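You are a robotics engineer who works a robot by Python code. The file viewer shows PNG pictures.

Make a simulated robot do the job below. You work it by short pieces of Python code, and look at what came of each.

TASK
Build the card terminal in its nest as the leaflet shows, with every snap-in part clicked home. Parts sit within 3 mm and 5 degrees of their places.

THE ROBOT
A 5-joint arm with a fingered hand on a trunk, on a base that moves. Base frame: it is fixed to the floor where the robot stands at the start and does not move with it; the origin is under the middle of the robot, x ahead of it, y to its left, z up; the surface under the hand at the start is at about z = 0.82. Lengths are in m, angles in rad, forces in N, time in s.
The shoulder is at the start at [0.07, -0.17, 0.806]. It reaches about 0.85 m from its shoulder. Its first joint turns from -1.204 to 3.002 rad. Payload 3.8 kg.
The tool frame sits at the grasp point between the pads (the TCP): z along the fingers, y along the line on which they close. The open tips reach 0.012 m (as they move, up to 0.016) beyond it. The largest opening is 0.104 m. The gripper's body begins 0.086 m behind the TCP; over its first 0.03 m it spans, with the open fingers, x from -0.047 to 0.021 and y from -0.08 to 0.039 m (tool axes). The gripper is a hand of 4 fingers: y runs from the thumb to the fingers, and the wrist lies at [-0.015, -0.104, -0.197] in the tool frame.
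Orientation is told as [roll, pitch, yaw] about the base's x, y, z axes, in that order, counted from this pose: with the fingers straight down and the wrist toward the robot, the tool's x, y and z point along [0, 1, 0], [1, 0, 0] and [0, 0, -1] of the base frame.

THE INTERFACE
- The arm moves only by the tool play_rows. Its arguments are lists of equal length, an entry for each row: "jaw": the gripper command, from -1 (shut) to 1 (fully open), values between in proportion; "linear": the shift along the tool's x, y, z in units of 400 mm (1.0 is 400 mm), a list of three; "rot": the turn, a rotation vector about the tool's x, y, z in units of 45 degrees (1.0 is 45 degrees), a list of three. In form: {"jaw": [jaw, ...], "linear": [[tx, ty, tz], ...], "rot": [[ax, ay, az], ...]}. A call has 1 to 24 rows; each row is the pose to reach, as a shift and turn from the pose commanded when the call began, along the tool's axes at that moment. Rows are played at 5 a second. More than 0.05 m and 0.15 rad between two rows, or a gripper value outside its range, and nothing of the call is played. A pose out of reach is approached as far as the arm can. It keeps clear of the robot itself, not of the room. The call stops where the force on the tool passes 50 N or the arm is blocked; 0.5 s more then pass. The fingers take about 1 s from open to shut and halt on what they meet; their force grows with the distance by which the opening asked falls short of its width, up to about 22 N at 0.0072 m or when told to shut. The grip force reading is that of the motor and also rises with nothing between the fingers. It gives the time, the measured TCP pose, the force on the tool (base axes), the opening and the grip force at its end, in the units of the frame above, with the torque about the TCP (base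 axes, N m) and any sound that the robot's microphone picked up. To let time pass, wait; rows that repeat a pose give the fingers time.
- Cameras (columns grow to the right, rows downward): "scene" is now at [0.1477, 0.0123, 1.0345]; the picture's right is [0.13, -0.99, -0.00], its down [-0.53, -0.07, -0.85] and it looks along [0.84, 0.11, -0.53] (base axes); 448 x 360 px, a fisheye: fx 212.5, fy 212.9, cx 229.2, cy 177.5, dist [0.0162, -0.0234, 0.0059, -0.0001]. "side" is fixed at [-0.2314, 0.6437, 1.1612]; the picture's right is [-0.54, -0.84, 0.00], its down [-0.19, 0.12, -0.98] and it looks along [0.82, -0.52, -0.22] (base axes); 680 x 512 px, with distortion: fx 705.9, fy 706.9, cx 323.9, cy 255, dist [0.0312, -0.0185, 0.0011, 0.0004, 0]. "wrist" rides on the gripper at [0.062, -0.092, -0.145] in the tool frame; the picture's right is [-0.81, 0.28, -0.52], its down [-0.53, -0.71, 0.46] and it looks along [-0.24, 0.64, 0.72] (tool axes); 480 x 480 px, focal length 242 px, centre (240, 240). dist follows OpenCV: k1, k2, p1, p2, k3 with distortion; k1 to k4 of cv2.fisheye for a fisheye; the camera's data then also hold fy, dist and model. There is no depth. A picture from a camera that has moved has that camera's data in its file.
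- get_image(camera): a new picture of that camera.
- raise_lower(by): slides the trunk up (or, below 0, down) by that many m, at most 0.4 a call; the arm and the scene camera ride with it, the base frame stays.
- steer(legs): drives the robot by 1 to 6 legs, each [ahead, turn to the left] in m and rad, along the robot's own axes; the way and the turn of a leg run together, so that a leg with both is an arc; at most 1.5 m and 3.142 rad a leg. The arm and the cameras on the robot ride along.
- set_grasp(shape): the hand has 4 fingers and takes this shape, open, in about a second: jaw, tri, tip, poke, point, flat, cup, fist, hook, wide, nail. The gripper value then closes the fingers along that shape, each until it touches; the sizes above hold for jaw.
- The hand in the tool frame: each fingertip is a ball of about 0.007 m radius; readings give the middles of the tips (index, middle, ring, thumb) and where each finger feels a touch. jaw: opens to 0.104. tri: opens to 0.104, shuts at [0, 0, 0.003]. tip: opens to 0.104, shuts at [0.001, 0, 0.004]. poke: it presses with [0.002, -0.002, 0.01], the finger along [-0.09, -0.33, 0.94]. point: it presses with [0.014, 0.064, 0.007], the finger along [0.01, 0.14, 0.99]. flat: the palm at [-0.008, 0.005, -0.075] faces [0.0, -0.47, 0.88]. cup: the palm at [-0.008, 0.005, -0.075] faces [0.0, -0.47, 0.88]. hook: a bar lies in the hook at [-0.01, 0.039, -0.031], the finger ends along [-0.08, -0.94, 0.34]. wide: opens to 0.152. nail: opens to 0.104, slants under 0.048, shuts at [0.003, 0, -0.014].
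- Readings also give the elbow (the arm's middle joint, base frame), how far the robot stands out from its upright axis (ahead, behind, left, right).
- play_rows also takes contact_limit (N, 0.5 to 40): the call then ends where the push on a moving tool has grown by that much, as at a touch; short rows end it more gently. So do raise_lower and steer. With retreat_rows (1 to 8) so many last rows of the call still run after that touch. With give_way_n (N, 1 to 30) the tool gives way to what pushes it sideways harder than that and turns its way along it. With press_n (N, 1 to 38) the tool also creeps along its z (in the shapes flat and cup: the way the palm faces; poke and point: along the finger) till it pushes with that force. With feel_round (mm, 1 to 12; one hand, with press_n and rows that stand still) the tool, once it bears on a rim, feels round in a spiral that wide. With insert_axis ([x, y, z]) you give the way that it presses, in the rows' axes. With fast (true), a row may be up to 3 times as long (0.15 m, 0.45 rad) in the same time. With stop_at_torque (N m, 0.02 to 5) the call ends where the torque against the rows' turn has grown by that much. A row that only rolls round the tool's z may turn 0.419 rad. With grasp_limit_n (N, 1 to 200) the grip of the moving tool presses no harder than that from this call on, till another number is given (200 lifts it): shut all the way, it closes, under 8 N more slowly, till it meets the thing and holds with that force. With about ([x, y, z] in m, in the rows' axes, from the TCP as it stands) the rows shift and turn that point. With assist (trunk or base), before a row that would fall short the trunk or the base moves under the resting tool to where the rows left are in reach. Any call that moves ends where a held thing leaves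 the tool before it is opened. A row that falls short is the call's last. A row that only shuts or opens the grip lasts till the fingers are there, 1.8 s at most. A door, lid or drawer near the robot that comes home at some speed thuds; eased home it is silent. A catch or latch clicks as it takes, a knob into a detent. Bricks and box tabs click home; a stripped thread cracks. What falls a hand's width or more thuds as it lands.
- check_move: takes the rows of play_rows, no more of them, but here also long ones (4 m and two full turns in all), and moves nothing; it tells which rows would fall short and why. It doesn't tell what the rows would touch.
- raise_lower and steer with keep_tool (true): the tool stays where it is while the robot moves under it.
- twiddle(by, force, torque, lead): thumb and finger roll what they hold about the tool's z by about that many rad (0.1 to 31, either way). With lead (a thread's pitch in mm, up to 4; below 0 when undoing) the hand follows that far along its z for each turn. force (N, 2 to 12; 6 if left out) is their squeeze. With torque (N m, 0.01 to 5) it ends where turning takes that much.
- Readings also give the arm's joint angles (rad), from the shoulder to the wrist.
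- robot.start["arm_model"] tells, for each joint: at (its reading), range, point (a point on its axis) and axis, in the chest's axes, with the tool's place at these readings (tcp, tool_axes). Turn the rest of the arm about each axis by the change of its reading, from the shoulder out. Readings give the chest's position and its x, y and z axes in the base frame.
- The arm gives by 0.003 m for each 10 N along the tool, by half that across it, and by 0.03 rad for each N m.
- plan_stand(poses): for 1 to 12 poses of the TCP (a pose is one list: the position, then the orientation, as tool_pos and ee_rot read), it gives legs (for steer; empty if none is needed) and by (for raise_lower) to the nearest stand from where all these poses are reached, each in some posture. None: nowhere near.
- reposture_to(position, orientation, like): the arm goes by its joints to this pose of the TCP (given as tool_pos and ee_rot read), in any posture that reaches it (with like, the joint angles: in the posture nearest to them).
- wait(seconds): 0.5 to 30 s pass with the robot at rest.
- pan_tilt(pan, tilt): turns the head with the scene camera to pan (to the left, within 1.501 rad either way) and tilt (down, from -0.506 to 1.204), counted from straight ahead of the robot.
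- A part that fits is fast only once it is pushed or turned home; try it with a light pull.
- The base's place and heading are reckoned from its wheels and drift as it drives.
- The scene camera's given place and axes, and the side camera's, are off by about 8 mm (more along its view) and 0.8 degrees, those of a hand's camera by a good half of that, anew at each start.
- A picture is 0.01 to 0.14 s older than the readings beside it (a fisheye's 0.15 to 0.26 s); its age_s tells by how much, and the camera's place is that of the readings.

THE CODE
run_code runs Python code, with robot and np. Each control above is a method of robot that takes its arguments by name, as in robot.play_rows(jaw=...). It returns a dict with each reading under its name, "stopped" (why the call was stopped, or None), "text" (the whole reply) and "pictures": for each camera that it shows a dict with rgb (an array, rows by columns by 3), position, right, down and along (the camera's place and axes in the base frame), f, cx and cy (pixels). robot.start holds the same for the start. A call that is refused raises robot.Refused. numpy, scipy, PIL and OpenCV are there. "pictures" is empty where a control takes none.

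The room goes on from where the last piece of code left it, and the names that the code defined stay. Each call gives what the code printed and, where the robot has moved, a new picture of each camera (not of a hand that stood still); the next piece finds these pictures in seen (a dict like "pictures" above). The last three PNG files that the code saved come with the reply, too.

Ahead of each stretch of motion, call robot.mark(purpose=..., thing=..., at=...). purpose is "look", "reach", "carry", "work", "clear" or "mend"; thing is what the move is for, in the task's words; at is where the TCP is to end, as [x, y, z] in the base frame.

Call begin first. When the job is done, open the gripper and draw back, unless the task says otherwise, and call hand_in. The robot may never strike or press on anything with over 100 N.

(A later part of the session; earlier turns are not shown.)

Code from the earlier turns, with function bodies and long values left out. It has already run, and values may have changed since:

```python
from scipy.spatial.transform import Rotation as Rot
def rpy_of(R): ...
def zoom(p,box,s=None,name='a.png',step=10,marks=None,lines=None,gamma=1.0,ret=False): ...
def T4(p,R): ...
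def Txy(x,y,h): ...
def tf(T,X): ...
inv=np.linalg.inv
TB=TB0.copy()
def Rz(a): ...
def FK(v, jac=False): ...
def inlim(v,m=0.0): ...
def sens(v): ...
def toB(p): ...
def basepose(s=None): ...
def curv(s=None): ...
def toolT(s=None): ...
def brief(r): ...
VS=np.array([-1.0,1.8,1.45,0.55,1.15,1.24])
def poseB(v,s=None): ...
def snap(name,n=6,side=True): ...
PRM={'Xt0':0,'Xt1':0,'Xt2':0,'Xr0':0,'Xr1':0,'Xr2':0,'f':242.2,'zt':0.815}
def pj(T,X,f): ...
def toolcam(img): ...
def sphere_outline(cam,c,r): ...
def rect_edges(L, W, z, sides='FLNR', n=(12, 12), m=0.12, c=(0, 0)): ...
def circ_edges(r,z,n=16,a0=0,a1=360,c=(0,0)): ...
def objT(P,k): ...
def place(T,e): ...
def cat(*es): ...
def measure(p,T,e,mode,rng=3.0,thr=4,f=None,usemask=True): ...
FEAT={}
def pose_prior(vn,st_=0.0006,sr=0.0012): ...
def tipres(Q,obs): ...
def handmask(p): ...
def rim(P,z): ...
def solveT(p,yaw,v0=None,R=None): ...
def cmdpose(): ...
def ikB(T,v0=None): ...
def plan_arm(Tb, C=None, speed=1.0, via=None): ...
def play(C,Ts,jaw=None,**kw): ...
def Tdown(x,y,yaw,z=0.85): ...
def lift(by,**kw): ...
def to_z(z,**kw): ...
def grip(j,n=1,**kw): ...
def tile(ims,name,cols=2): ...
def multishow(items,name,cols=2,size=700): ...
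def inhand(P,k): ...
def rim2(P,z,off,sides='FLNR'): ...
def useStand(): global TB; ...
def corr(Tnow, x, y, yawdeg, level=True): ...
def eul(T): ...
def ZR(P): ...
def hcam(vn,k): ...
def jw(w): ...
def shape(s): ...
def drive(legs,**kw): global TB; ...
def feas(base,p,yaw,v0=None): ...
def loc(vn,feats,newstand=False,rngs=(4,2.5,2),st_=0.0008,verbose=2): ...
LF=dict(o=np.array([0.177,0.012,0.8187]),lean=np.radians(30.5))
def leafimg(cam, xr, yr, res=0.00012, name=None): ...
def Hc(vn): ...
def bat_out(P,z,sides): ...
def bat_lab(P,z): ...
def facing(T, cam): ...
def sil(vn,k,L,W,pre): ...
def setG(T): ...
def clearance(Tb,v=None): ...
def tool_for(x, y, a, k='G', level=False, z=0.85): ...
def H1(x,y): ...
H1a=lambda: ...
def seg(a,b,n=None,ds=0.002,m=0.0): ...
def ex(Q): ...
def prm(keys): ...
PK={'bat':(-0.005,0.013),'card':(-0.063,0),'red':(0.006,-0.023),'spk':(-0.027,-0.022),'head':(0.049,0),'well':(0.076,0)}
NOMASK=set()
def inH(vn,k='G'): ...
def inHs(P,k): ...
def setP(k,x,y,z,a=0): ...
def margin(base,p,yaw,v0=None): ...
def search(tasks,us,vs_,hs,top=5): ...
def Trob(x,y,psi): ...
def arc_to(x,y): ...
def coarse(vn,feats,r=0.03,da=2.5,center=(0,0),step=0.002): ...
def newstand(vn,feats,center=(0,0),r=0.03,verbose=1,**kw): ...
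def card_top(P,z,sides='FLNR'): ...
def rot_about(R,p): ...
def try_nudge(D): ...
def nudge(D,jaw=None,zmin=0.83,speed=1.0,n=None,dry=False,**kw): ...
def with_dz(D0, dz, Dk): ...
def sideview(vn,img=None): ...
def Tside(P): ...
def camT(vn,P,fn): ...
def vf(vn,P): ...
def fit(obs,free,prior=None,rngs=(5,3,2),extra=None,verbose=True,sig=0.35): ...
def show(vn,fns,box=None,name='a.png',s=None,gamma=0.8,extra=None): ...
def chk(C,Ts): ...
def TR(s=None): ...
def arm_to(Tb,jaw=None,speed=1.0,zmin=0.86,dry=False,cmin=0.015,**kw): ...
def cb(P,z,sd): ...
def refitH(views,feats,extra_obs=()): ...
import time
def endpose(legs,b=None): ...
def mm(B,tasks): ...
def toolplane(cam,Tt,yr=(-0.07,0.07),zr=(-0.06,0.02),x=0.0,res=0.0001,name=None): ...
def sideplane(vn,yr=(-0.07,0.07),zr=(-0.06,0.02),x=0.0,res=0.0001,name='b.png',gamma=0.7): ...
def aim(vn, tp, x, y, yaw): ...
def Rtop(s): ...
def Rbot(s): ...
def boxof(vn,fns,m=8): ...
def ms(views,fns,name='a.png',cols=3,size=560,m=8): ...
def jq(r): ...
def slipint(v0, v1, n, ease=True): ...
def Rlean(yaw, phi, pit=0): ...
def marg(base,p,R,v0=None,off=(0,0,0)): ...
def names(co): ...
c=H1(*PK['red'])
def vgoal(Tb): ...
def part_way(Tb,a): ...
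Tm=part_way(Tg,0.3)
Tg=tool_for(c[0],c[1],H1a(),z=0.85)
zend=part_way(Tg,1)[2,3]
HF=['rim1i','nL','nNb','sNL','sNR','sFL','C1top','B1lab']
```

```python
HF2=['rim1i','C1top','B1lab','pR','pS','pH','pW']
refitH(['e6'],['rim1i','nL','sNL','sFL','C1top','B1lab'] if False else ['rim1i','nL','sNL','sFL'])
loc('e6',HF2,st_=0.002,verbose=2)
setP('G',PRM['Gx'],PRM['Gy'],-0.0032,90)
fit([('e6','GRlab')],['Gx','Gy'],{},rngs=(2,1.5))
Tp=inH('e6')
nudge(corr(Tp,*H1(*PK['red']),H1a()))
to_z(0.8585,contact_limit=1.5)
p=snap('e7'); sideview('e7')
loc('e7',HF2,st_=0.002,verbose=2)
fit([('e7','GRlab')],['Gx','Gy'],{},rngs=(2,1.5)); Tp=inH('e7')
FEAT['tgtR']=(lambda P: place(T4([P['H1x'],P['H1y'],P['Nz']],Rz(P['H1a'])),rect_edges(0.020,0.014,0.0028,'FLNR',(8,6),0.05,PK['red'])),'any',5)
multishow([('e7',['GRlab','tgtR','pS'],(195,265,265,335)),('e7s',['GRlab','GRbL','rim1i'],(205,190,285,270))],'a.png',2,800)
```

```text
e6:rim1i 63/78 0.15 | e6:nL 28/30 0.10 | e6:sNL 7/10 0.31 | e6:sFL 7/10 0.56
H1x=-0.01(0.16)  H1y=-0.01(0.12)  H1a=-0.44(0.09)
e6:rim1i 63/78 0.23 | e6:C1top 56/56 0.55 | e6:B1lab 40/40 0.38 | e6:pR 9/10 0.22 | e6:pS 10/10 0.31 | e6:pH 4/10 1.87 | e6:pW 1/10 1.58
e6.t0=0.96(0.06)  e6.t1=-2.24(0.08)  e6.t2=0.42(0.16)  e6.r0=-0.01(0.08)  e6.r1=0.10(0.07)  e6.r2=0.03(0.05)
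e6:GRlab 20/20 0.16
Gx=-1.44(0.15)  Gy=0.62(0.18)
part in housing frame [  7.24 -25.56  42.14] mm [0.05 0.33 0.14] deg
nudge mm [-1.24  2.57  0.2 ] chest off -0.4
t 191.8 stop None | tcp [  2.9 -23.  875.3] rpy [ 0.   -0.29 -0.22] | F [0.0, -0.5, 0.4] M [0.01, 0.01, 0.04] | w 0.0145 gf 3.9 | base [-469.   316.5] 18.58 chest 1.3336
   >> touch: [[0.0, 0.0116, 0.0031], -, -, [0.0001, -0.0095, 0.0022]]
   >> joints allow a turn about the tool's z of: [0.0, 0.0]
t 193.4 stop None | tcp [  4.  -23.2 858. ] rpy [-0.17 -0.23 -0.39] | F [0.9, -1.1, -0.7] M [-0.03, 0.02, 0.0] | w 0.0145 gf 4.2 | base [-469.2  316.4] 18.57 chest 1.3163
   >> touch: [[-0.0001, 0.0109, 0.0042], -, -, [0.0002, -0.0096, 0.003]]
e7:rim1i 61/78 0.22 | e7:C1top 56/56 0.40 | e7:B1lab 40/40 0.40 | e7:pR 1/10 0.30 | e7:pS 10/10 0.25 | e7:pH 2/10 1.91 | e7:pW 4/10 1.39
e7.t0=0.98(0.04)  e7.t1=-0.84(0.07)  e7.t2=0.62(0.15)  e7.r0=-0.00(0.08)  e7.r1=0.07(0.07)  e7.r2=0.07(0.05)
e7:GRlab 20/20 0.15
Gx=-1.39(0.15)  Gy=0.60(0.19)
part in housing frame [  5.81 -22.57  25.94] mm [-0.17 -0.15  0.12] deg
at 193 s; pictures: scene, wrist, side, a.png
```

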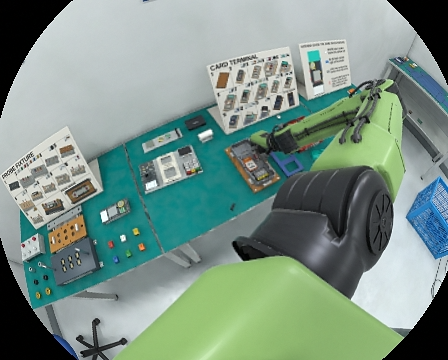

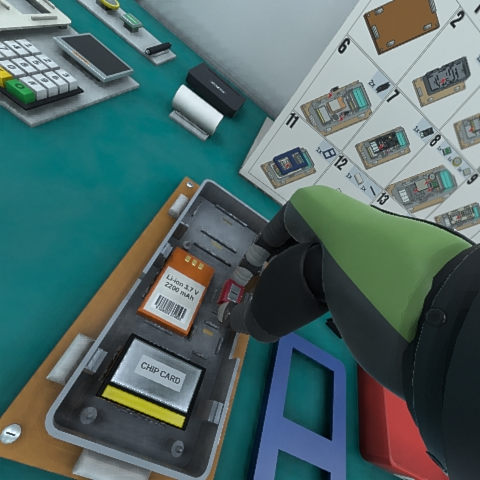

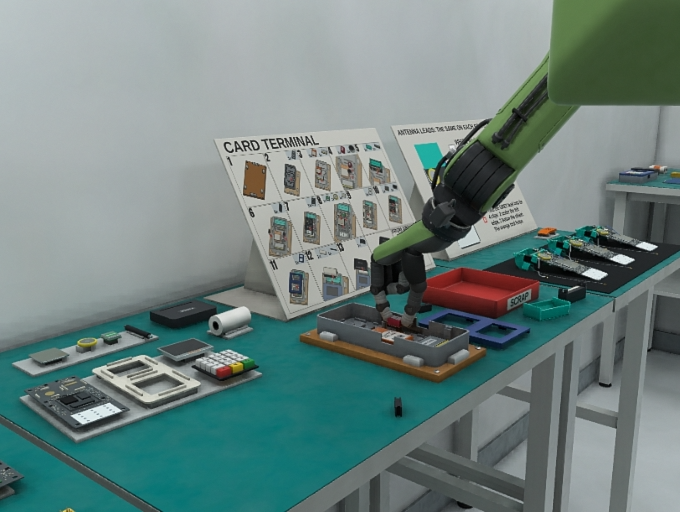

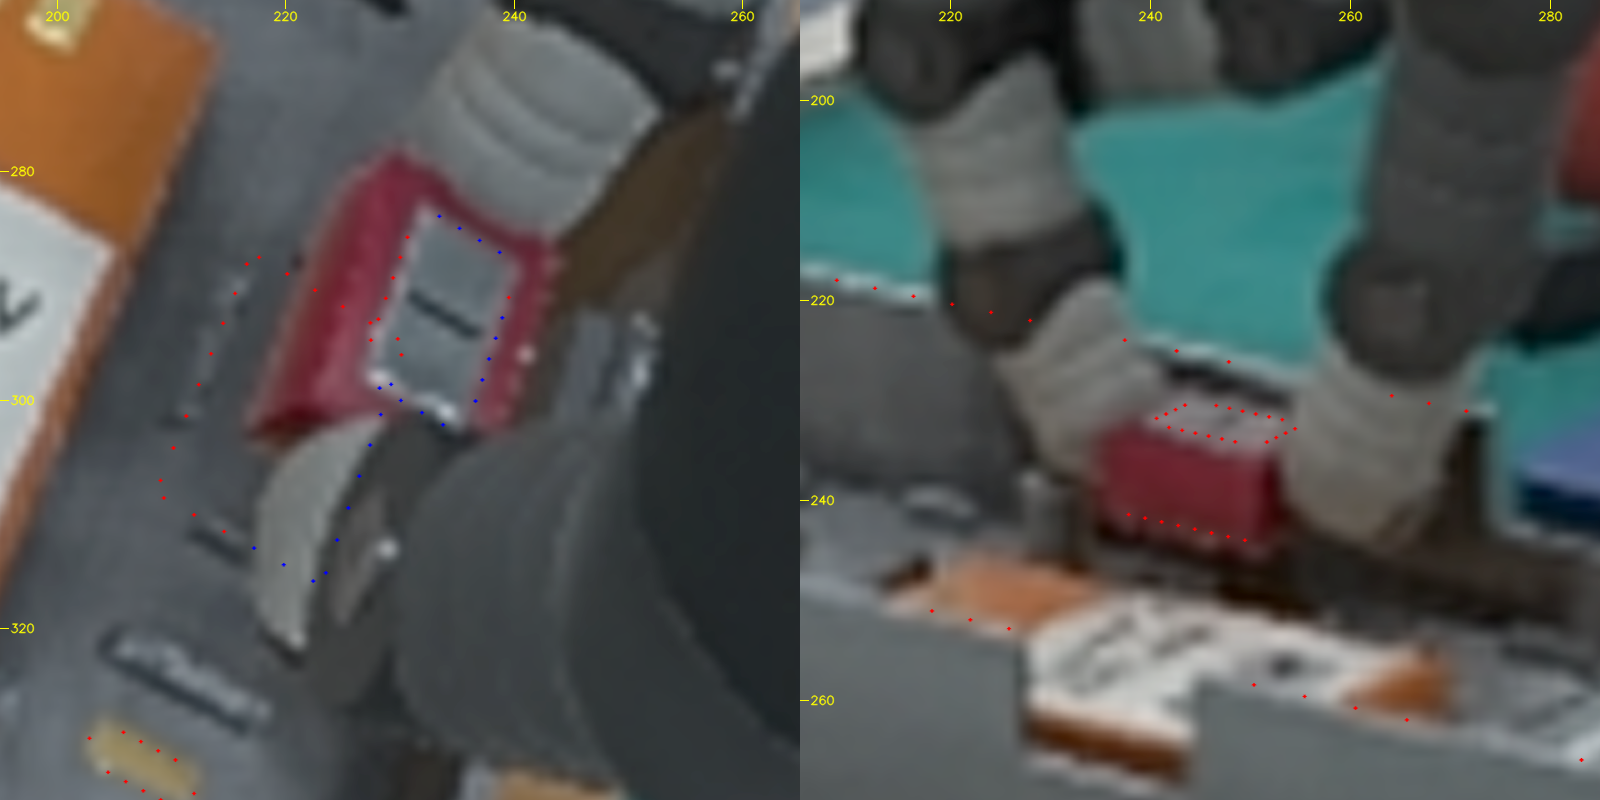

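```python
grip(jw(0.0235))
p=snap('e8'); sideview('e8')
loc('e8',['rim1i','C1top','B1lab','pS'],st_=0.002,verbose=2)
FEAT['R1lab']=(lambda P: place(inHs(P,'R1'),rect_edges(P['Rl'],P['Rw'],0,'FLNR',(6,4),0.2)),(0,0.5,0.5),12); NOMASK.add('R1lab')
FEAT['R1t']=(lambda P: place(inHs(P,'R1'),rect_edges(P['RL'],P['RW'],0,'FLNR',(8,6),0.1)),(0.7,-0.5,-0.3),10)
setP('R1',0.006,-0.023,0.0122,0)
multishow([('e8',['R1lab','tgtR','pS'],(195,265,265,335)),('e8s',['R1lab','R1t','rim1i'],(205,200,285,280))],'a.png',2,800)
```

```text
t 194.7 stop None | tcp [  3.7 -22.9 858.3] rpy [-0.06 -0.29 -0.22] | F [-1.8, 0.0, 0.7] M [-0.02, 0.01, -0.01] | w 0.0248 gf 0.1 | base [-469.3  316.3] 18.59 chest 1.3164
   >> mean force: [-0.67, -0.01, 0.2]
   >> touch: [[-0.0019, 0.0236, 0.008], -, -, -]
   >> joints allow a turn about the tool's z of: [0.0, 0.0]
   tips [[-0.0001, 0.0188, 0.0031], [-0.0085, -0.0026, -0.0551], [-0.0252, -0.006, -0.0629], [0.0002, -0.0192, 0.0031]]
e8:rim1i 61/78 0.23 | e8:C1top 55/56 0.41 | e8:B1lab 40/40 0.39 | e8:pS 10/10 0.37
e8.t0=0.45(0.05)  e8.t1=-0.28(0.07)  e8.t2=0.19(0.15)  e8.r0=0.01(0.08)  e8.r1=0.08(0.07)  e8.r2=-0.19(0.05)
at 195 s; pictures: scene, wrist, side, a.png
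```

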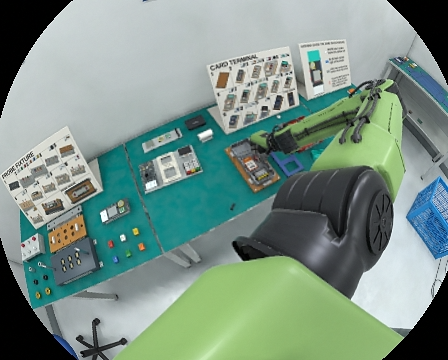

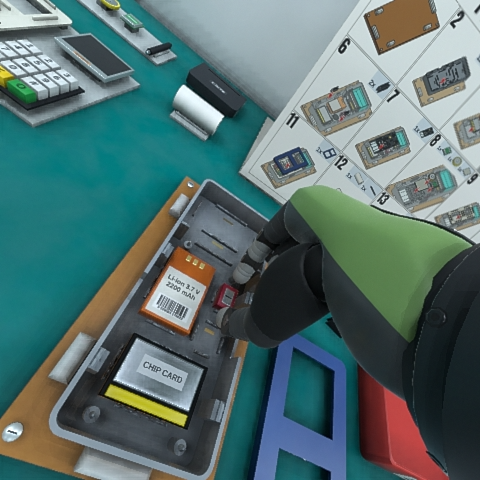

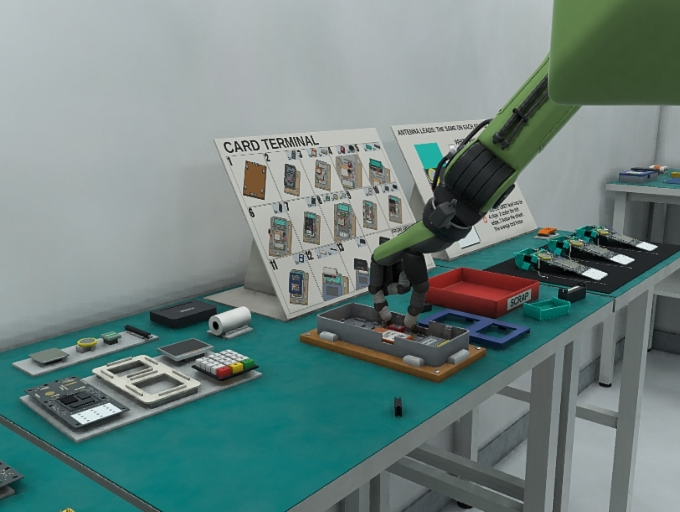

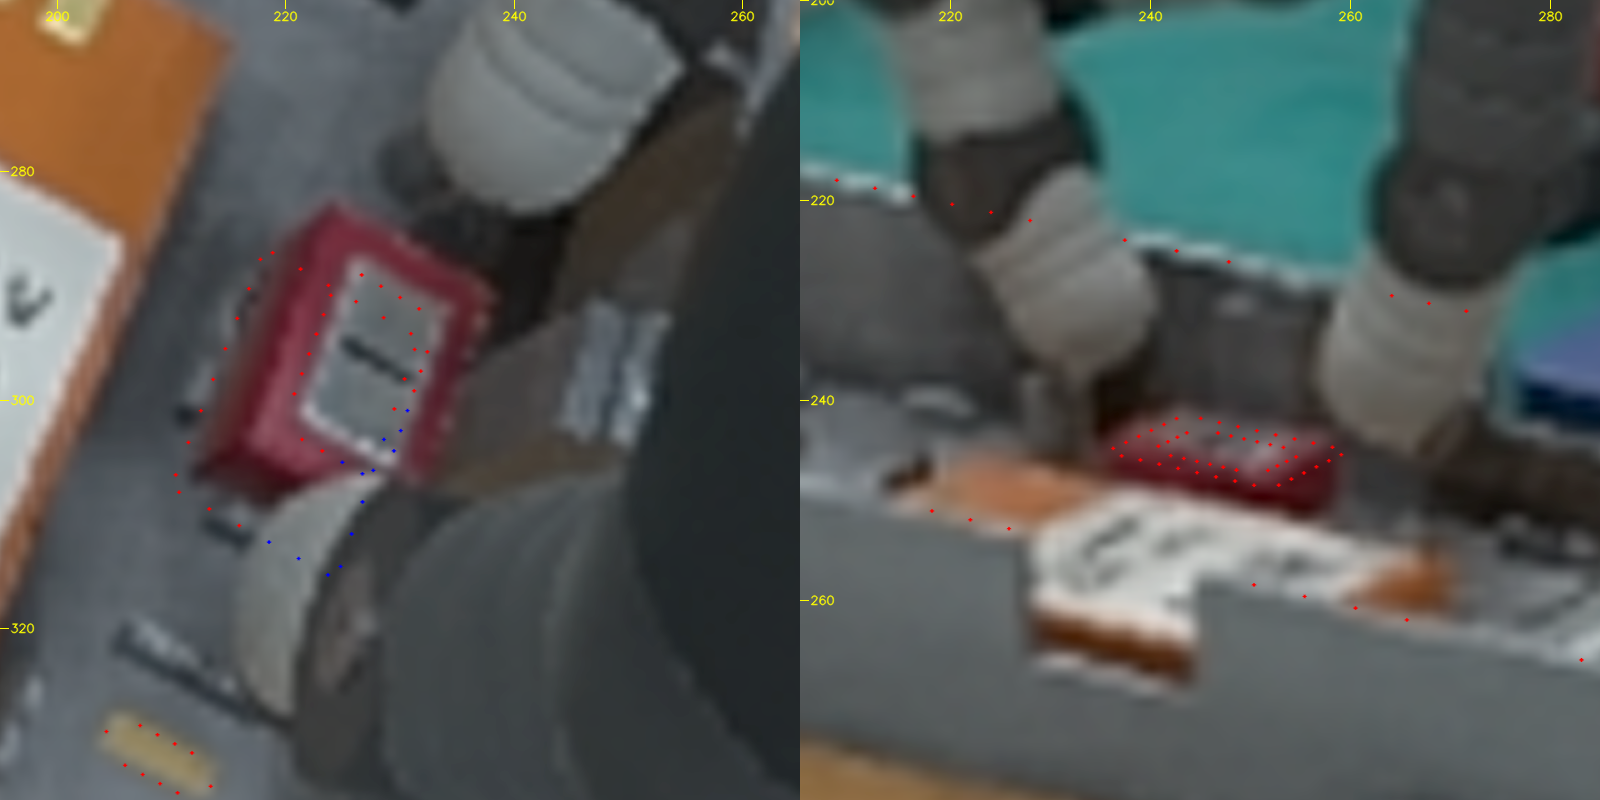

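```python
R1K=['R1x','R1y','R1z','R1a','R1p','R1r']
FEAT['R1tF']=(lambda P: place(inHs(P,'R1'),rect_edges(P['RL'],P['RW'],0,'FR',(8,6),0.1)),(0.7,-0.5,-0.3),10); NOMASK.add('R1tF')
FEAT['R1bL']=(lambda P: place(inHs(P,'R1'),rect_edges(P['RL'],P['RW'],-0.009,'L',(8,6),0.1)),(0.7,-0.5,-0.3),6)
fit([('e8','R1lab'),('e8','R1tF'),('e8s','R1tF')],R1K,{'R1z':(0.0125,0.001),'R1p':(0,0.1),'R1r':(0,0.1)},rngs=(2.5,1.5))
robot.mark(purpose='work',thing='red magnetic head',at=toB([c[0],c[1],0.852]))
grip(-1)
p=snap('e9'); sideview('e9')
multishow([('e8',['R1lab','R1tF','R1bL'],(205,275,250,320)),('e9',[],(195,265,265,335)),('e8s',['R1lab','R1tF'],(225,225,270,270))],'a.png',3,560)
```

```text
e8:R1lab 20/20 0.16 | e8:R1tF 12/14 0.16 | e8s:R1tF 6/14 0.28
R1x=7.29(0.30)  R1y=-23.75(0.22)  R1z=11.83(0.43)  R1a=0.68(1.86)  R1p=-0.02(1.59)  R1r=-0.44(2.38)
t 196.0 stop None | tcp [  4.1 -23.2 858.1] rpy [-0.06 -0.23 -0.33] | F [0.2, -1.2, -0.5] M [0.0, 0.01, 0.02] | w 0.0001 gf 3.9 | base [-469.3  316.1] 18.59 chest 1.3164
   >> mean force: [-0.41, -0.06, 0.33]
   >> joints allow a turn about the tool's z of: [0.0, 0.0]
   tips [[0.0014, 0.0041, 0.0042], [-0.0089, -0.0024, -0.0503], [-0.0251, -0.0069, -0.0579], [0.0002, -0.0075, 0.0039]]
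at 196 s; pictures: scene, wrist, side, a.png
```

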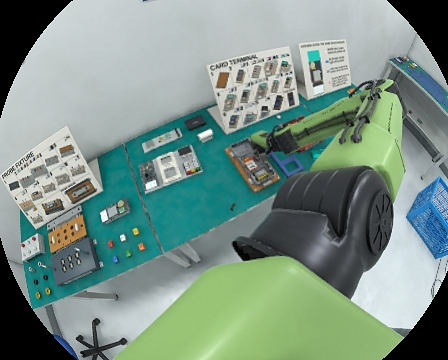

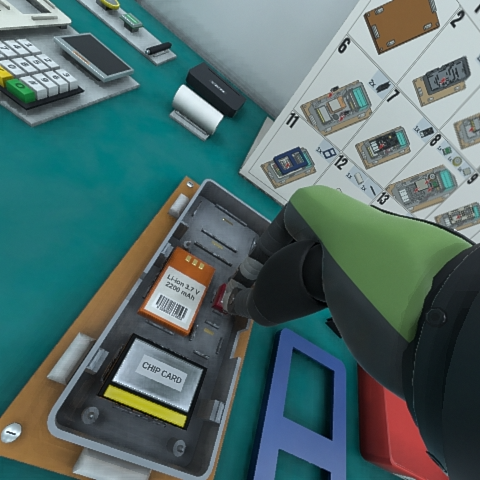

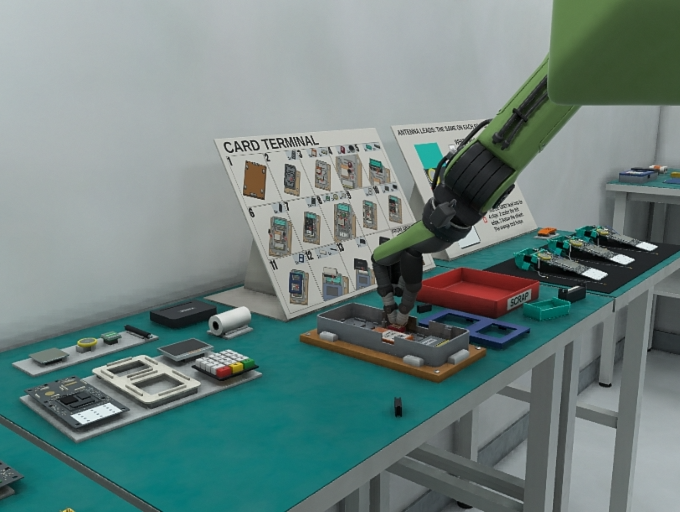

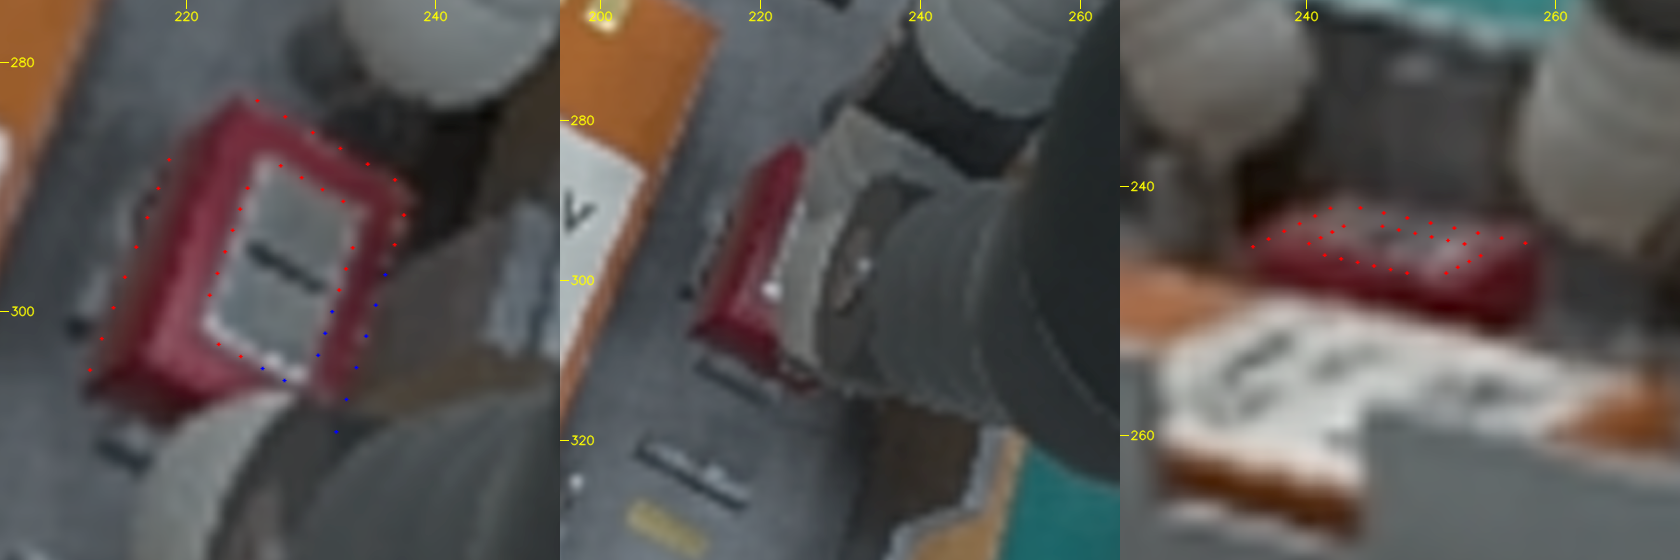

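```python
nudge(T4([0.0035,-0.0005,0],np.eye(3)))
lift(-0.010,contact_limit=15)
p=snap('e10'); sideview('e10')
```

```text
nudge mm [ 3.5  -0.5   2.15] chest off 0.9
t 197.0 stop None | tcp [  6.8 -23.4 860.3] rpy [-0.23 -0.23 -0.22] | F [0.2, -0.4, 0.7] M [0.0, 0.04, 0.03] | w 0.0001 gf 4.2 | base [-469.4  315.9] 18.61 chest 1.3164
   >> joints allow a turn about the tool's z of: [0.0, 0.0]
t 198.8 stop the force on the tool changed by as much as was asked; the commanded pose is now the measured one | tcp [  9.  -22.6 856.4] rpy [-0.23 -0.11 -0.22] | F [-1.2, -1.8, 8.0] M [-0.04, 0.08, 0.02] | w 0.0001 gf 4.4 | base [-469.6  315.8] 18.62 chest 1.3083
   >> touch: [-, -, -, [0.0008, -0.0091, 0.0109]]
   >> heard: snap
   >> stopped: the force on the tool changed by as much as was asked; the commanded pose is now the measured one
at 200 s; pictures: scene, wrist, side
```

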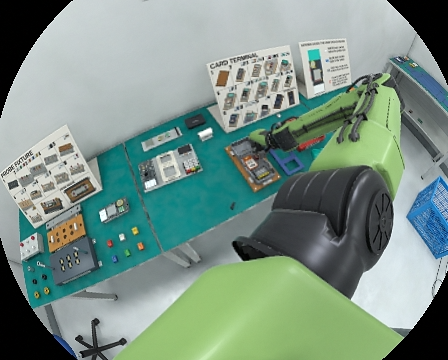

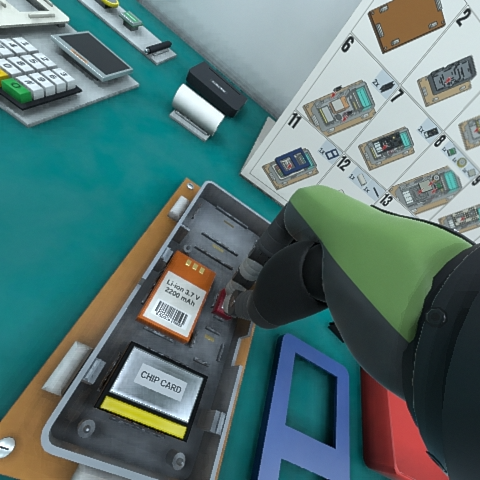

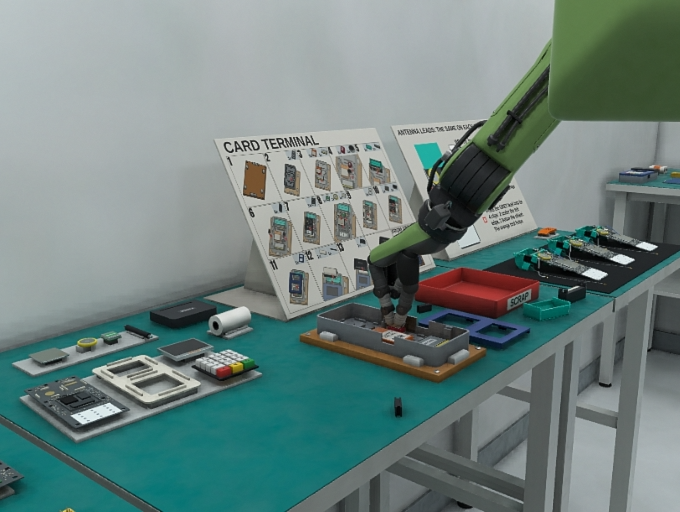

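```python
T=toolT()
robot.mark(purpose='clear',thing='red magnetic head',at=toB([T[0,3],T[1,3],0.90]))
lift(0.045)
p=snap('e11'); sideview('e11')
loc('e11',['rim1i','C1top','B1lab','pS'],st_=0.002,verbose=2)
setP('R1',0.0063,-0.023,0.012,0)
fit([('e11','R1lab'),('e11','R1tF'),('e11s','R1tF'),('e11s','R1lab')],R1K,{'R1z':(0.012,0.001),'R1p':(0,0.1),'R1r':(0,0.1)},rngs=(2.5,1.5))
ms(['e11','e11s','e8s'],['R1lab','R1tF'],m=14)
```

```text
t 201.0 stop None | tcp [  7.7 -22.7 898.5] rpy [-0.23 -0.23 -0.27] | F [0.1, 1.0, 0.2] M [-0.01, 0.01, 0.02] | w 0.0001 gf 4.1 | base [-469.8  315.7] 18.63 chest 1.353
e11:rim1i 65/78 0.19 | e11:C1top 56/56 0.56 | e11:B1lab 40/40 0.36 | e11:pS 10/10 0.41
e11.t0=1.54(0.09)  e11.t1=-0.76(0.11)  e11.t2=0.82(0.19)  e11.r0=0.01(0.08)  e11.r1=0.06(0.08)  e11.r2=-0.16(0.05)
e11:R1lab 20/20 0.15 | e11:R1tF 14/14 0.32 | e11s:R1tF 6/14 0.26 | e11s:R1lab 18/20 0.57
R1x=6.30(0.21)  R1y=-23.18(0.16)  R1z=12.82(0.22)  R1a=1.51(1.91)  R1p=-4.01(1.72)  R1r=-6.54(2.26)
at 202 s; pictures: scene, wrist, side, a.png
```

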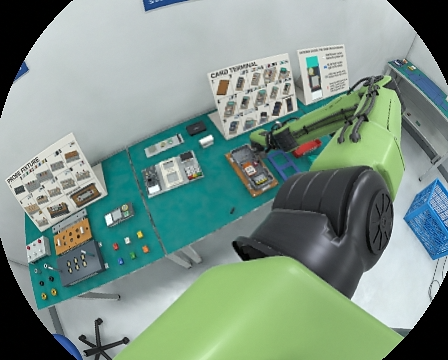

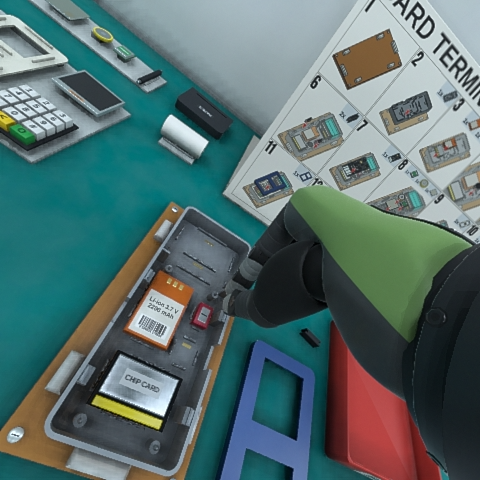

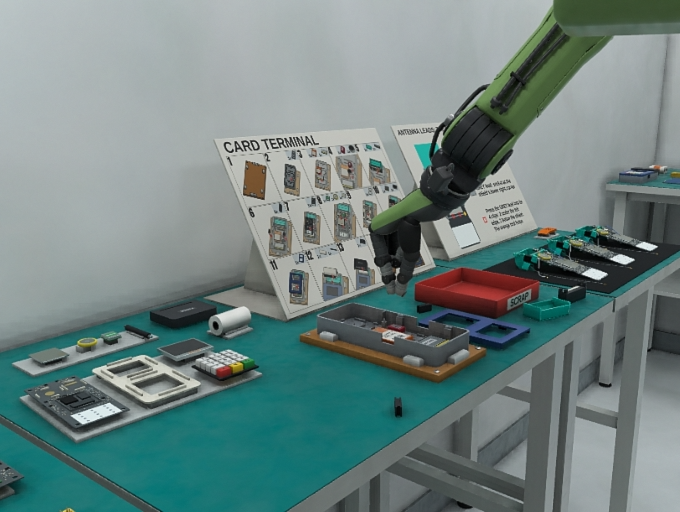

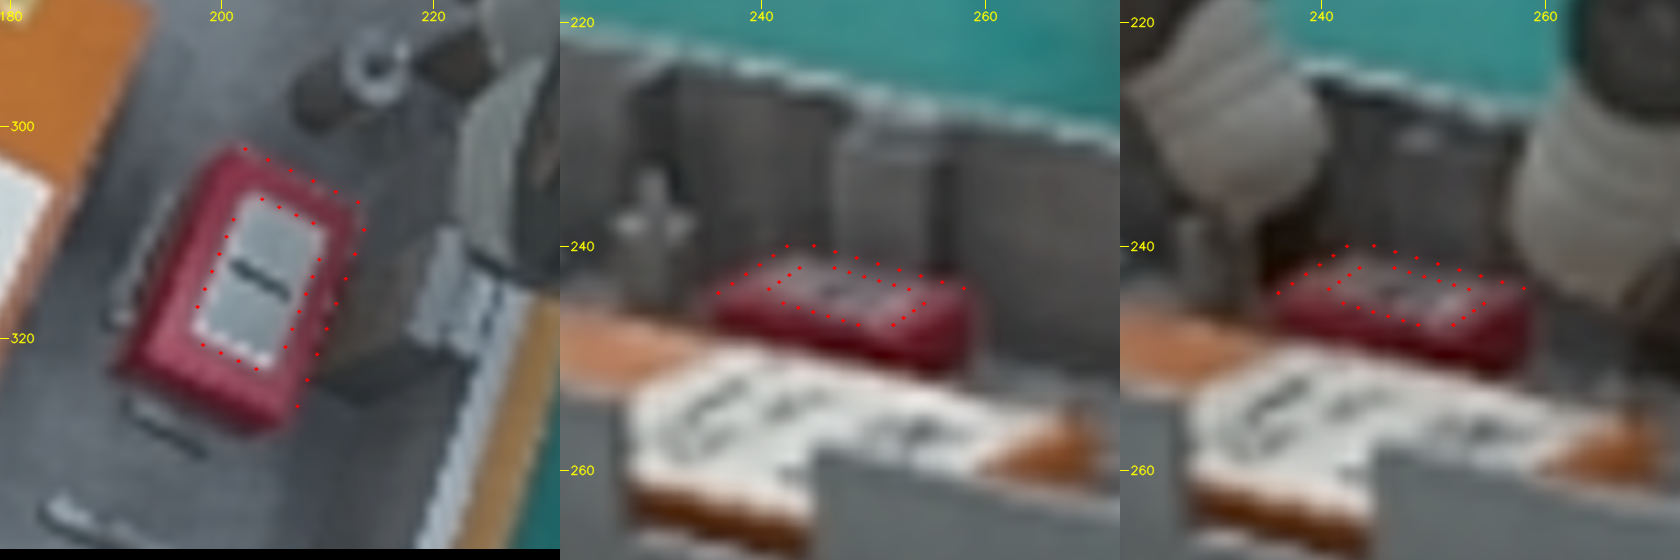

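```python
HS=np.array([(0,0.030,-0.009,0.008),(0,0.043,-0.030,0.009),(0.003,0.035,-0.055,0.009),(0.005,0.025,-0.08,0.012),
 (-0.012,0.028,-0.032,0.009),(-0.010,0.002,-0.033,0.008),(-0.028,0.024,-0.040,0.009),(-0.026,-0.003,-0.042,0.008),(-0.031,0.024,-0.062,0.009),(-0.034,0.022,-0.085,0.013),
 (0,-0.027,-0.015,0.0095),(0.002,-0.032,-0.032,0.010),(0.003,-0.036,-0.050,0.013),(0.004,-0.032,-0.085,0.018),
 (-0.030,-0.005,-0.105,0.018),(0.003,0.0,-0.105,0.018),(-0.025,-0.035,-0.125,0.024),(-0.002,-0.04,-0.125,0.024),(-0.015,-0.065,-0.148,0.040),(-0.015,-0.104,-0.197,0.055),(0.066,-0.097,-0.155,0.027)])
# boxes: name, centre u, v, half u, half v, yaw, top above mat
OBS={'housing':(0,0,0.098,0.042,0,0.036),'nest':(0,0,0.113,0.058,0,0.010),'tray':(0.012,-0.279,0.078,0.080,0,0.027),'cover':(-0.055,-0.13,0.07,0.045,0,0.011),
 'key1':(0.051,-0.166,0.013,0.004,-105,0.011),'key2':(-0.115,0.155,0.013,0.004,-55,0.011),'well':(-0.102,-0.272,0.017,0.033,-19,0.018),'head':(-0.101,-0.368,0.008,0.035,-3,0.027),
 'rack':(0.145,0.29,0.08,0.125,-4,0.028),'roll':(0.212,0.095,0.018,0.033,0,0.034),'lid':(0.305,0.099,0.032,0.043,0,0.02),'rack2':(0.29,0.26,0.02,0.09,0,0.016)}
def armpts(Tb,v,base=None):
    P=np.c_[tf(Tb,HS[:,:3]),HS[:,3]]
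    if v is not None:
        _,_,(S,E,W)=FK(v); A=TB@TR() if base is None else Txy(base[0],base[1],np.radians(base[2]))
        P=np.vstack([P,np.c_[tf(A,W+(E-W)*np.linspace(0.2,1,5)[:,None]),np.full(5,0.055)]])
    return P
def coll(Tb,v=None,base=None,skip=()):
    P=armpts(Tb,v,base); c,r=P[:,:3],P[:,3]; out=[]
    for k,(u_,v_,hu,hv,ya,top) in OBS.items():
        if k in skip: continue
        q=(c[:,:2]-[u_,v_])@Rz(np.radians(ya))[:2,:2]; d=np.c_[np.maximum(np.abs(q)-[hu,hv],0),np.maximum(c[:,2]-0.8205-top,0)]
        dd=np.linalg.norm(d,axis=1)-r; out.append((dd.min(),k,int(dd.argmin())))
    dd=np.hypot(np.maximum(-0.15-c[:,0],0),np.maximum(c[:,2]-0.8205,0))-r; out.append((dd.min(),'mat',int(dd.argmin())))
    e=np.array([np.sin(LF['lean']),0,np.cos(LF['lean'])]); d=c-LF['o']; q=LF['o']+np.clip(d@e,0,0.303)[:,None]*e+np.clip(d[:,1],-0.425,0)[:,None]*[0,1,0]
    dd=np.linalg.norm(c-q,axis=1)-r; out.append((dd.min(),'leaflet',int(dd.argmin()))); dd=0.385-c[:,0]-r; out.append((dd.min(),'wall',int(dd.argmin())))
    m=min(out); return (round(float(m[0]),4),m[1],m[2])
BALL=np.array([0,0,0.0035])
def Tball(p,R): return T4(np.array(p)-R@BALL,R)
b=basepose(); B=(b[0],b[1],np.degrees(b[2]))
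for Y in (70,80,90,100):
    for ph in (35,45,55):
        R_=Rlean(Y,ph); m,v=marg(B,(0.161,-0.258,0.829),R_,np.array([-0.7,1.2,1.7,0.3,0.0,1.2]),BALL)
        print(Y,ph,round(m,2),None if v is None else v.round(2),coll(Tball((0.161,-0.258,0.829),R_),v))
```

```text
70 35 -1 None (0.0107, 'mat', 0)
70 45 0.13 [-0.6   1.64  0.69  1.    0.53  1.06] (0.0093, 'mat', 0)
70 55 0.35 [-0.48  1.47  0.77  0.86  0.27  1.1 ] (-0.0087, 'tray', 20)
80 35 -1 None (0.0107, 'mat', 0)
80 45 -1 None (0.0093, 'mat', 0)
80 55 -0.1 [-0.47  1.63  0.57  1.22  0.35  1.  ] (-0.0087, 'tray', 20)
90 35 -1 None (0.0107, 'mat', 0)
90 45 -1 None (0.0093, 'mat', 0)
90 55 -1 None (-0.0087, 'tray', 20)
100 35 -1 None (0.0107, 'mat', 0)
100 45 -1 None (0.0093, 'mat', 0)
100 55 -1 None (0.0029, 'tray', 20)
at 202 s; pictures: none, as the robot has not moved
```

```python
def lowest(p,R,v=None,base=None,gap=0.003,z0=0.828):
    for z in np.arange(z0,0.90,0.002):
        Tb=Tball((p[0],p[1],z),R); vv=None
        if v is not None: vv=v.copy(); vv[5]+=z-p[2]
        cl=coll(Tb,vv,base)
        if cl[0]>=gap: return z,cl
    return 9,cl
seeds=[np.array(s_) for s_ in [[-0.7,0.8,1.7,0.0,2.5,1.2],[-0.3,0.3,1.7,0.0,2.5,1.1],[-0.7,1.2,1.7,0.8,2.8,1.2],[0,0.5,1.2,-0.5,2.5,1.1],[-0.5,1.0,1.0,1.0,2.8,1.1]]]
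t0=time.time()
for pxy in [(0.12,-0.12),(0.12,0.11),(-0.02,0.2)]:
  for ph in (-70,):
    for Y in range(-150,61,15):
        R_=Rlean(Y,ph); best=max((marg(B,(*pxy,0.84),R_,s_,BALL) for s_ in seeds),key=lambda a:a[0])
        if best[0]>0:
            z,cl=lowest((*pxy,0.84),R_,best[1]); print(pxy,ph,Y,round(best[0],2),best[1].round(2),'ball height %.0f'%((z-0.8205)*1000),cl)
print(time.time()-t0)
```

```text
(0.12, -0.12) -70 -45 0.29 [-0.08  0.8   0.59  0.69  2.19  1.32] ball height 45 (0.0038, 'tray', 9)
(0.12, -0.12) -70 -30 0.47 [-0.3   1.07  0.85  0.77  2.41  1.21] ball height 45 (0.0039, 'tray', 9)
(0.12, -0.12) -70 -15 0.42 [-0.37  1.32  0.83  1.05  2.58  1.1 ] ball height 39 (0.0034, 'tray', 14)
(0.12, 0.11) -70 -30 0.27 [-0.32  0.77  1.53  0.1   2.11  1.25] ball height 55 (0.0048, 'housing', 9)
(0.12, 0.11) -70 -15 0.39 [-0.42  1.16  1.65  0.25  2.4   1.15] ball height 49 (0.0044, 'housing', 14)
(0.12, 0.11) -70 0 0.37 [-0.42  1.41  1.57  0.55  2.57  1.07] ball height 43 (0.004, 'housing', 16)
(-0.02, 0.2) -70 -30 0.22 [-0.42  0.31  1.33  0.39  1.65  1.39] ball height 23 (0.0031, 'mat', 6)
(-0.02, 0.2) -70 -15 0.37 [-0.63  0.73  1.89  0.14  1.95  1.24] ball height 23 (0.0031, 'mat', 6)
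(-0.02, 0.2) -70 0 0.4 [-0.67  1.06  1.93  0.28  2.15  1.19] ball height 41 (0.0045, 'housing', 18)
(-0.02, 0.2) -70 15 0.42 [-0.66  1.32  1.89  0.5   2.28  1.14] ball height 41 (0.0032, 'housing', 18)
(-0.02, 0.2) -70 30 0.38 [-0.59  1.55  1.83  0.76  2.4   1.07] ball height 41 (0.0032, 'housing', 18)
8.711618661880493
at 202 s; pictures: none, as the robot has not moved
```

```python
SP=np.array([0.1607,-0.2583])
picks=[]
for Y in (55,60,65,70):
    for ph in (40,44,48):
        R_=Rlean(Y,ph); m,v=marg(B,(*SP,0.829),R_,np.array([-0.6,1.6,0.8,0.9,0.5,1.1]),BALL)
        if v is None: continue
        Tb=Tball((*SP,0.829),R_); P_=armpts(Tb,v); P_[0,1]+=0
        e_=np.array([np.cos(LF['lean']),0,-np.sin(LF['lean'])])
        tipc=-( (tf(Tb,[0,0.0205,0.004])-LF['o'])@e_)-0.0075; dipc=-((tf(Tb,[0,0.034,-0.009])-LF['o'])@e_)-0.0085; pipc=-((tf(Tb,[0,0.047,-0.03])-LF['o'])@e_)-0.009
        print(Y,ph,round(m,2),v.round(2),coll(Tb,v),'leaflet gaps',np.round([tipc,dipc,pipc],4),sens(v)); picks.append((Y,ph,v))
for pxy in [(0.105,-0.105),(0.12,-0.12)]:
  for ph in (-42,):
    for Y in range(-30,61,10):
        R_=Rlean(Y,ph); best=max((marg(B,(*pxy,0.831),R_,s_,BALL) for s_ in seeds[:3]),key=lambda a:a[0])
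        if best[0]>0: print(pxy,ph,Y,round(best[0],2),best[1].round(2),coll(Tball((*pxy,0.831),R_),best[1]))
```

```text
55 40 0.3 [-0.66  1.6   0.88  0.64  0.7   1.12] (0.007, 'leaflet', 0) leaflet gaps [0.0012 0.0045 0.0153] dq/dxy 5.2 dq/dyaw 1.6 dh/dx -1.37 dh/dy 1.73 dh/dyaw -0.22
55 44 0.35 [-0.61  1.54  0.92  0.56  0.59  1.14] (0.0071, 'leaflet', 0) leaflet gaps [0.0012 0.0047 0.0157] dq/dxy 4.6 dq/dyaw 1.6 dh/dx -1.34 dh/dy 1.57 dh/dyaw -0.20
55 48 0.4 [-0.56  1.47  0.95  0.5   0.47  1.15] (0.0072, 'leaflet', 0) leaflet gaps [0.0012 0.0048 0.016 ] dq/dxy 4.1 dq/dyaw 1.6 dh/dx -1.35 dh/dy 1.48 dh/dyaw -0.18
60 40 0.24 [-0.66  1.63  0.8   0.78  0.67  1.1 ] (0.0092, 'leaflet', 0) leaflet gaps [0.0025 0.007  0.0191] dq/dxy 6.0 dq/dyaw 1.7 dh/dx -1.50 dh/dy 2.13 dh/dyaw -0.30
60 44 0.31 [-0.61  1.56  0.85  0.7   0.56  1.12] (0.0094, 'leaflet', 0) leaflet gaps [0.0025 0.0072 0.0196] dq/dxy 5.1 dq/dyaw 1.6 dh/dx -1.40 dh/dy 1.86 dh/dyaw -0.26
60 48 0.36 [-0.56  1.5   0.88  0.64  0.45  1.13] (0.0089, 'mat', 0) leaflet gaps [0.0025 0.0073 0.02  ] dq/dxy 4.4 dq/dyaw 1.6 dh/dx -1.36 dh/dy 1.70 dh/dyaw -0.24
65 40 0.12 [-0.65  1.67  0.71  0.94  0.66  1.07] (0.0101, 'mat', 0) leaflet gaps [0.0039 0.0095 0.023 ] dq/dxy 7.4 dq/dyaw 1.9 dh/dx -1.78 dh/dy 2.88 dh/dyaw -0.44
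65 44 0.24 [-0.61  1.6   0.77  0.85  0.55  1.09] (0.0095, 'mat', 0) leaflet gaps [0.0039 0.0097 0.0236] dq/dxy 6.0 dq/dyaw 1.8 dh/dx -1.55 dh/dy 2.33 dh/dyaw -0.36
65 48 0.31 [-0.56  1.54  0.81  0.78  0.45  1.11] (0.0089, 'mat', 0) leaflet gaps [0.0038 0.0099 0.024 ] dq/dxy 5.1 dq/dyaw 1.7 dh/dx -1.44 dh/dy 2.04 dh/dyaw -0.32
70 40 -0.3 [-0.64  1.73  0.59  1.14  0.67  1.01] (0.0101, 'mat', 0) leaflet gaps [0.0053 0.0121 0.0269] dq/dxy 12.8 dq/dyaw 2.8 dh/dx -2.90 dh/dy 5.49 dh/dyaw -0.88
70 44 0.09 [-0.61  1.65  0.68  1.02  0.55  1.05] (0.0095, 'mat', 0) leaflet gaps [0.0053 0.0123 0.0275] dq/dxy 7.9 dq/dyaw 2.1 dh/dx -1.95 dh/dy 3.36 dh/dyaw -0.56
70 48 0.22 [-0.57  1.59  0.73  0.94  0.45  1.07] (0.0089, 'mat', 0) leaflet gaps [0.0053 0.0125 0.028 ] dq/dxy 6.2 dq/dyaw 1.9 dh/dx -1.65 dh/dy 2.68 dh/dyaw -0.45
(0.105, -0.105) -42 -30 0.44 [-0.61  1.27  1.27  0.2   2.32  1.25] (0.0118, 'mat', 0)
(0.105, -0.105) -42 -20 0.45 [-0.64  1.37  1.19  0.42  2.32  1.22] (0.0118, 'mat', 0)
(0.105, -0.105) -42 -10 0.41 [-0.67  1.46  1.1   0.65  2.31  1.18] (0.0118, 'mat', 0)
(0.105, -0.105) -42 0 0.36 [-0.68  1.57  1.    0.89  2.3   1.13] (0.0118, 'mat', 0)
(0.105, -0.105) -42 10 0.25 [-0.67  1.68  0.87  1.15  2.3   1.07] (0.0118, 'mat', 0)
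(0.12, -0.12) -42 -30 0.44 [-0.62  1.33  1.23  0.24  2.39  1.22] (0.0118, 'mat', 0)
(0.12, -0.12) -42 -20 0.43 [-0.64  1.42  1.14  0.48  2.37  1.19] (0.0118, 'mat', 0)
(0.12, -0.12) -42 -10 0.38 [-0.66  1.52  1.03  0.72  2.36  1.15] (0.0118, 'mat', 0)
(0.12, -0.12) -42 0 0.3 [-0.66  1.63  0.91  0.98  2.36  1.09] (0.0118, 'mat', 0)
at 202 s; pictures: none, as the robot has not moved
```

```python
R1_=Rlean(65,46); m,v1=marg(B,(*SP,0.829),R1_,np.array([-0.6,1.6,0.8,0.9,0.5,1.1]),BALL); print(m,v1.round(3))
for Y,pxy in [(0,(0.105,-0.105)),(5,(0.105,-0.11)),(8,(0.11,-0.11))]:
    R2_=Rlean(Y,-44); m,v2=marg(B,(*pxy,0.831),R2_,seeds[2],BALL); print(Y,m,v2.round(3))
    for a in np.linspace(0,1,7):
        v=v1+(v2-v1)*a; v[5]=v1[5]+0.03; Tb=TB@poseB(v); print('   ',round(a,2),(tf(Tb,BALL)*1000).round(),coll(Tb,v))
def path_to(vt,speed=1.0,C=None):
    C=cmdpose() if C is None else C; vc=ikB(C); vt=vt.copy(); vt[5]=float(np.clip(vc[5],curv()[5]-0.0012,curv()[5]+0.0012))
    for n in range(1,80):
        a=np.linspace(0,1,n+1)[1:]
        if n>3: a=0.5*a+0.5*(3*a**2-2*a**3)
        Vs=[vc+(vt-vc)*x_ for x_ in a]; Ts=[poseB(v_) for v_ in Vs]; A=[C]+Ts
        dp=max(np.linalg.norm(A[i+1][:3,3]-A[i][:3,3]) for i in range(n)); dr=max(Rot.from_matrix(A[i][:3,:3].T@A[i+1][:3,:3]).magnitude() for i in range(n))
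        if dp<0.042*speed and dr<0.14*speed: break
    return C,Ts,Vs
def go_v(vt,jaw=None,speed=1.0,dry=False,cmin=0.004,zmin=0.83,skip=(),**kw):
    C,Ts,Vs=path_to(vt,speed); cl=min(coll(TB@T_,v_,skip=skip) for T_,v_ in zip(Ts,Vs)); zs=[T_[2,3] for T_ in Ts]; ck=chk(C,Ts[:24])
    print('rows',len(Ts),'z min %.4f max %.4f end %.4f'%(min(zs),max(zs),zs[-1]),cl,ck)
    if dry: return TB@Ts[-1]
    assert cl[0]>cmin and min(zs)>zmin and ck.startswith('every')
    r=play(C,Ts,jaw,**kw); brief(r); return r
go_v(v1,dry=True);
```

```text
0.28155313560466694 [-0.589  1.569  0.795  0.815  0.498  1.098]
0 0.35824176849338735 [-0.659  1.561  0.981  0.93   2.323  1.121]
    0.0 [ 161. -258.  859.] (0.027, 'leaflet', 0)
    0.17 [ 150. -233.  846.] (0.0211, 'tray', 11)
    0.33 [ 139. -206.  836.] (0.0073, 'tray', 11)
    0.5 [ 129. -179.  831.] (-0.002, 'tray', 11)
    0.67 [ 119. -152.  830.] (0.01, 'mat', 10)
    0.83 [ 111. -127.  832.] (0.0137, 'mat', 10)
    1.0 [ 105. -105.  837.] (0.0177, 'mat', 0)
5 0.2978011938071223 [-0.654  1.623  0.896  1.084  2.333  1.084]
    0.0 [ 161. -258.  859.] (0.027, 'leaflet', 0)
    0.17 [ 151. -233.  852.] (0.0268, 'tray', 11)
    0.33 [ 141. -207.  850.] (0.0188, 'tray', 10)
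    0.5 [ 130. -180.  851.] (0.0098, 'tray', 10)
    0.67 [ 120. -155.  856.] (0.0238, 'tray', 10)
    0.83 [ 112. -131.  864.] (0.0427, 'key1', 10)
    1.0 [ 105. -110.  875.] (0.0513, 'tray', 7)
8 0.22249372410545923 [-0.639  1.68   0.84   1.183  2.36   1.048]
    0.0 [ 161. -258.  859.] (0.027, 'leaflet', 0)
    0.17 [ 153. -233.  859.] (0.0328, 'tray', 11)
    0.33 [ 144. -206.  862.] (0.0283, 'tray', 10)
    0.5 [ 134. -180.  869.] (0.0268, 'tray', 10)
    0.67 [ 125. -154.  880.] (0.0416, 'tray', 10)
    0.83 [ 117. -131.  894.] (0.0641, 'leaflet', 1)
    1.0 [ 110. -110.  910.] (0.0679, 'leaflet', 1)
rows 13 z min 0.8986 max 1.0853 end 1.0853 (0.044, 'housing', 0) every row is in reach
at 202 s; pictures: scene, wrist, side
```

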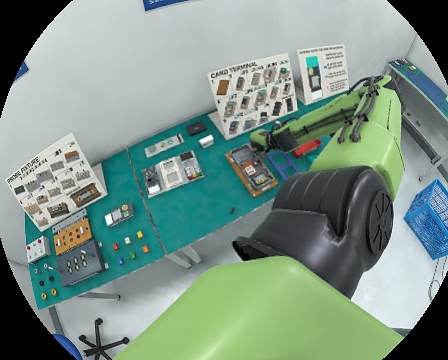

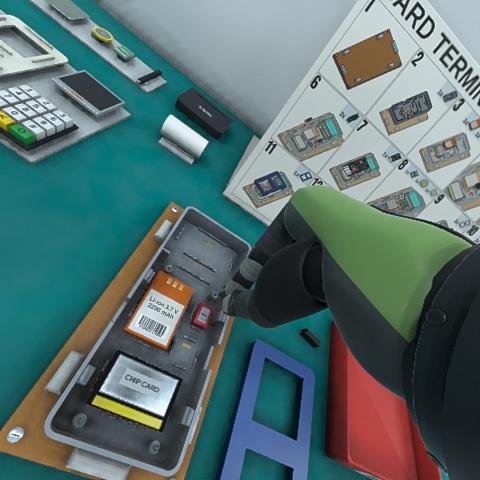

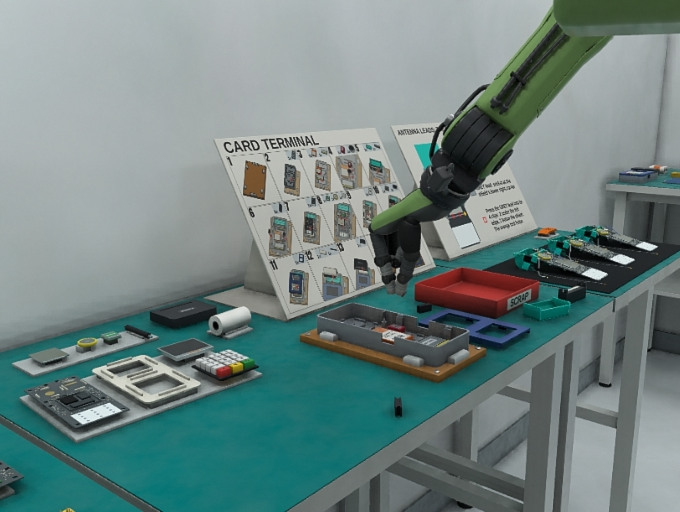

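```python
robot.mark(purpose='mend',thing='speaker',at=toB([SP[0],SP[1],0.832]))
go_v(v1,jaw=jw(0.029))
to_z(0.895)
p=snap('f1'); sideview('f1')
setP('K',SP[0],SP[1],0.8275)
FEAT['Ktop']=(lambda P: place(objT(P,'K'),circ_edges(0.010,0,24)),(0.9,0.1,0.1),15); NOMASK.add('Ktop')
show('f1',['leafB','Ktop','rim1i','nR','nFr','sFR','trayF'],(0,0,480,480),'a.png',s=2.3); zoom(p['side'],(340,200,480,320),9,'b.png',10)
```

```text
rows 13 z min 0.8986 max 1.0853 end 1.0853 (0.044, 'housing', 0) every row is in reach
t 205.1 stop None | tcp [ 158.7 -257.  1088.5] rpy [-45.72  -0.11  65.1 ] | F [0.1, -0.2, -0.3] M [0.02, -0.01, 0.0] | w 0.0276 gf 0.1 | base [-469.8  315.6] 18.63 chest 1.353
   >> joints allow a turn about the tool's z of: [0.0, 0.0]
t 207.9 stop None | tcp [ 158.6 -256.3  895.3] rpy [-46.01   0.11  65.1 ] | F [-0.1, 0.2, -0.1] M [-0.02, 0.02, -0.02] | w 0.0276 gf 0.0 | base [-469.8  315.6] 18.63 chest 1.1629
at 208 s; pictures: scene, wrist, side, a.png, b.png
```

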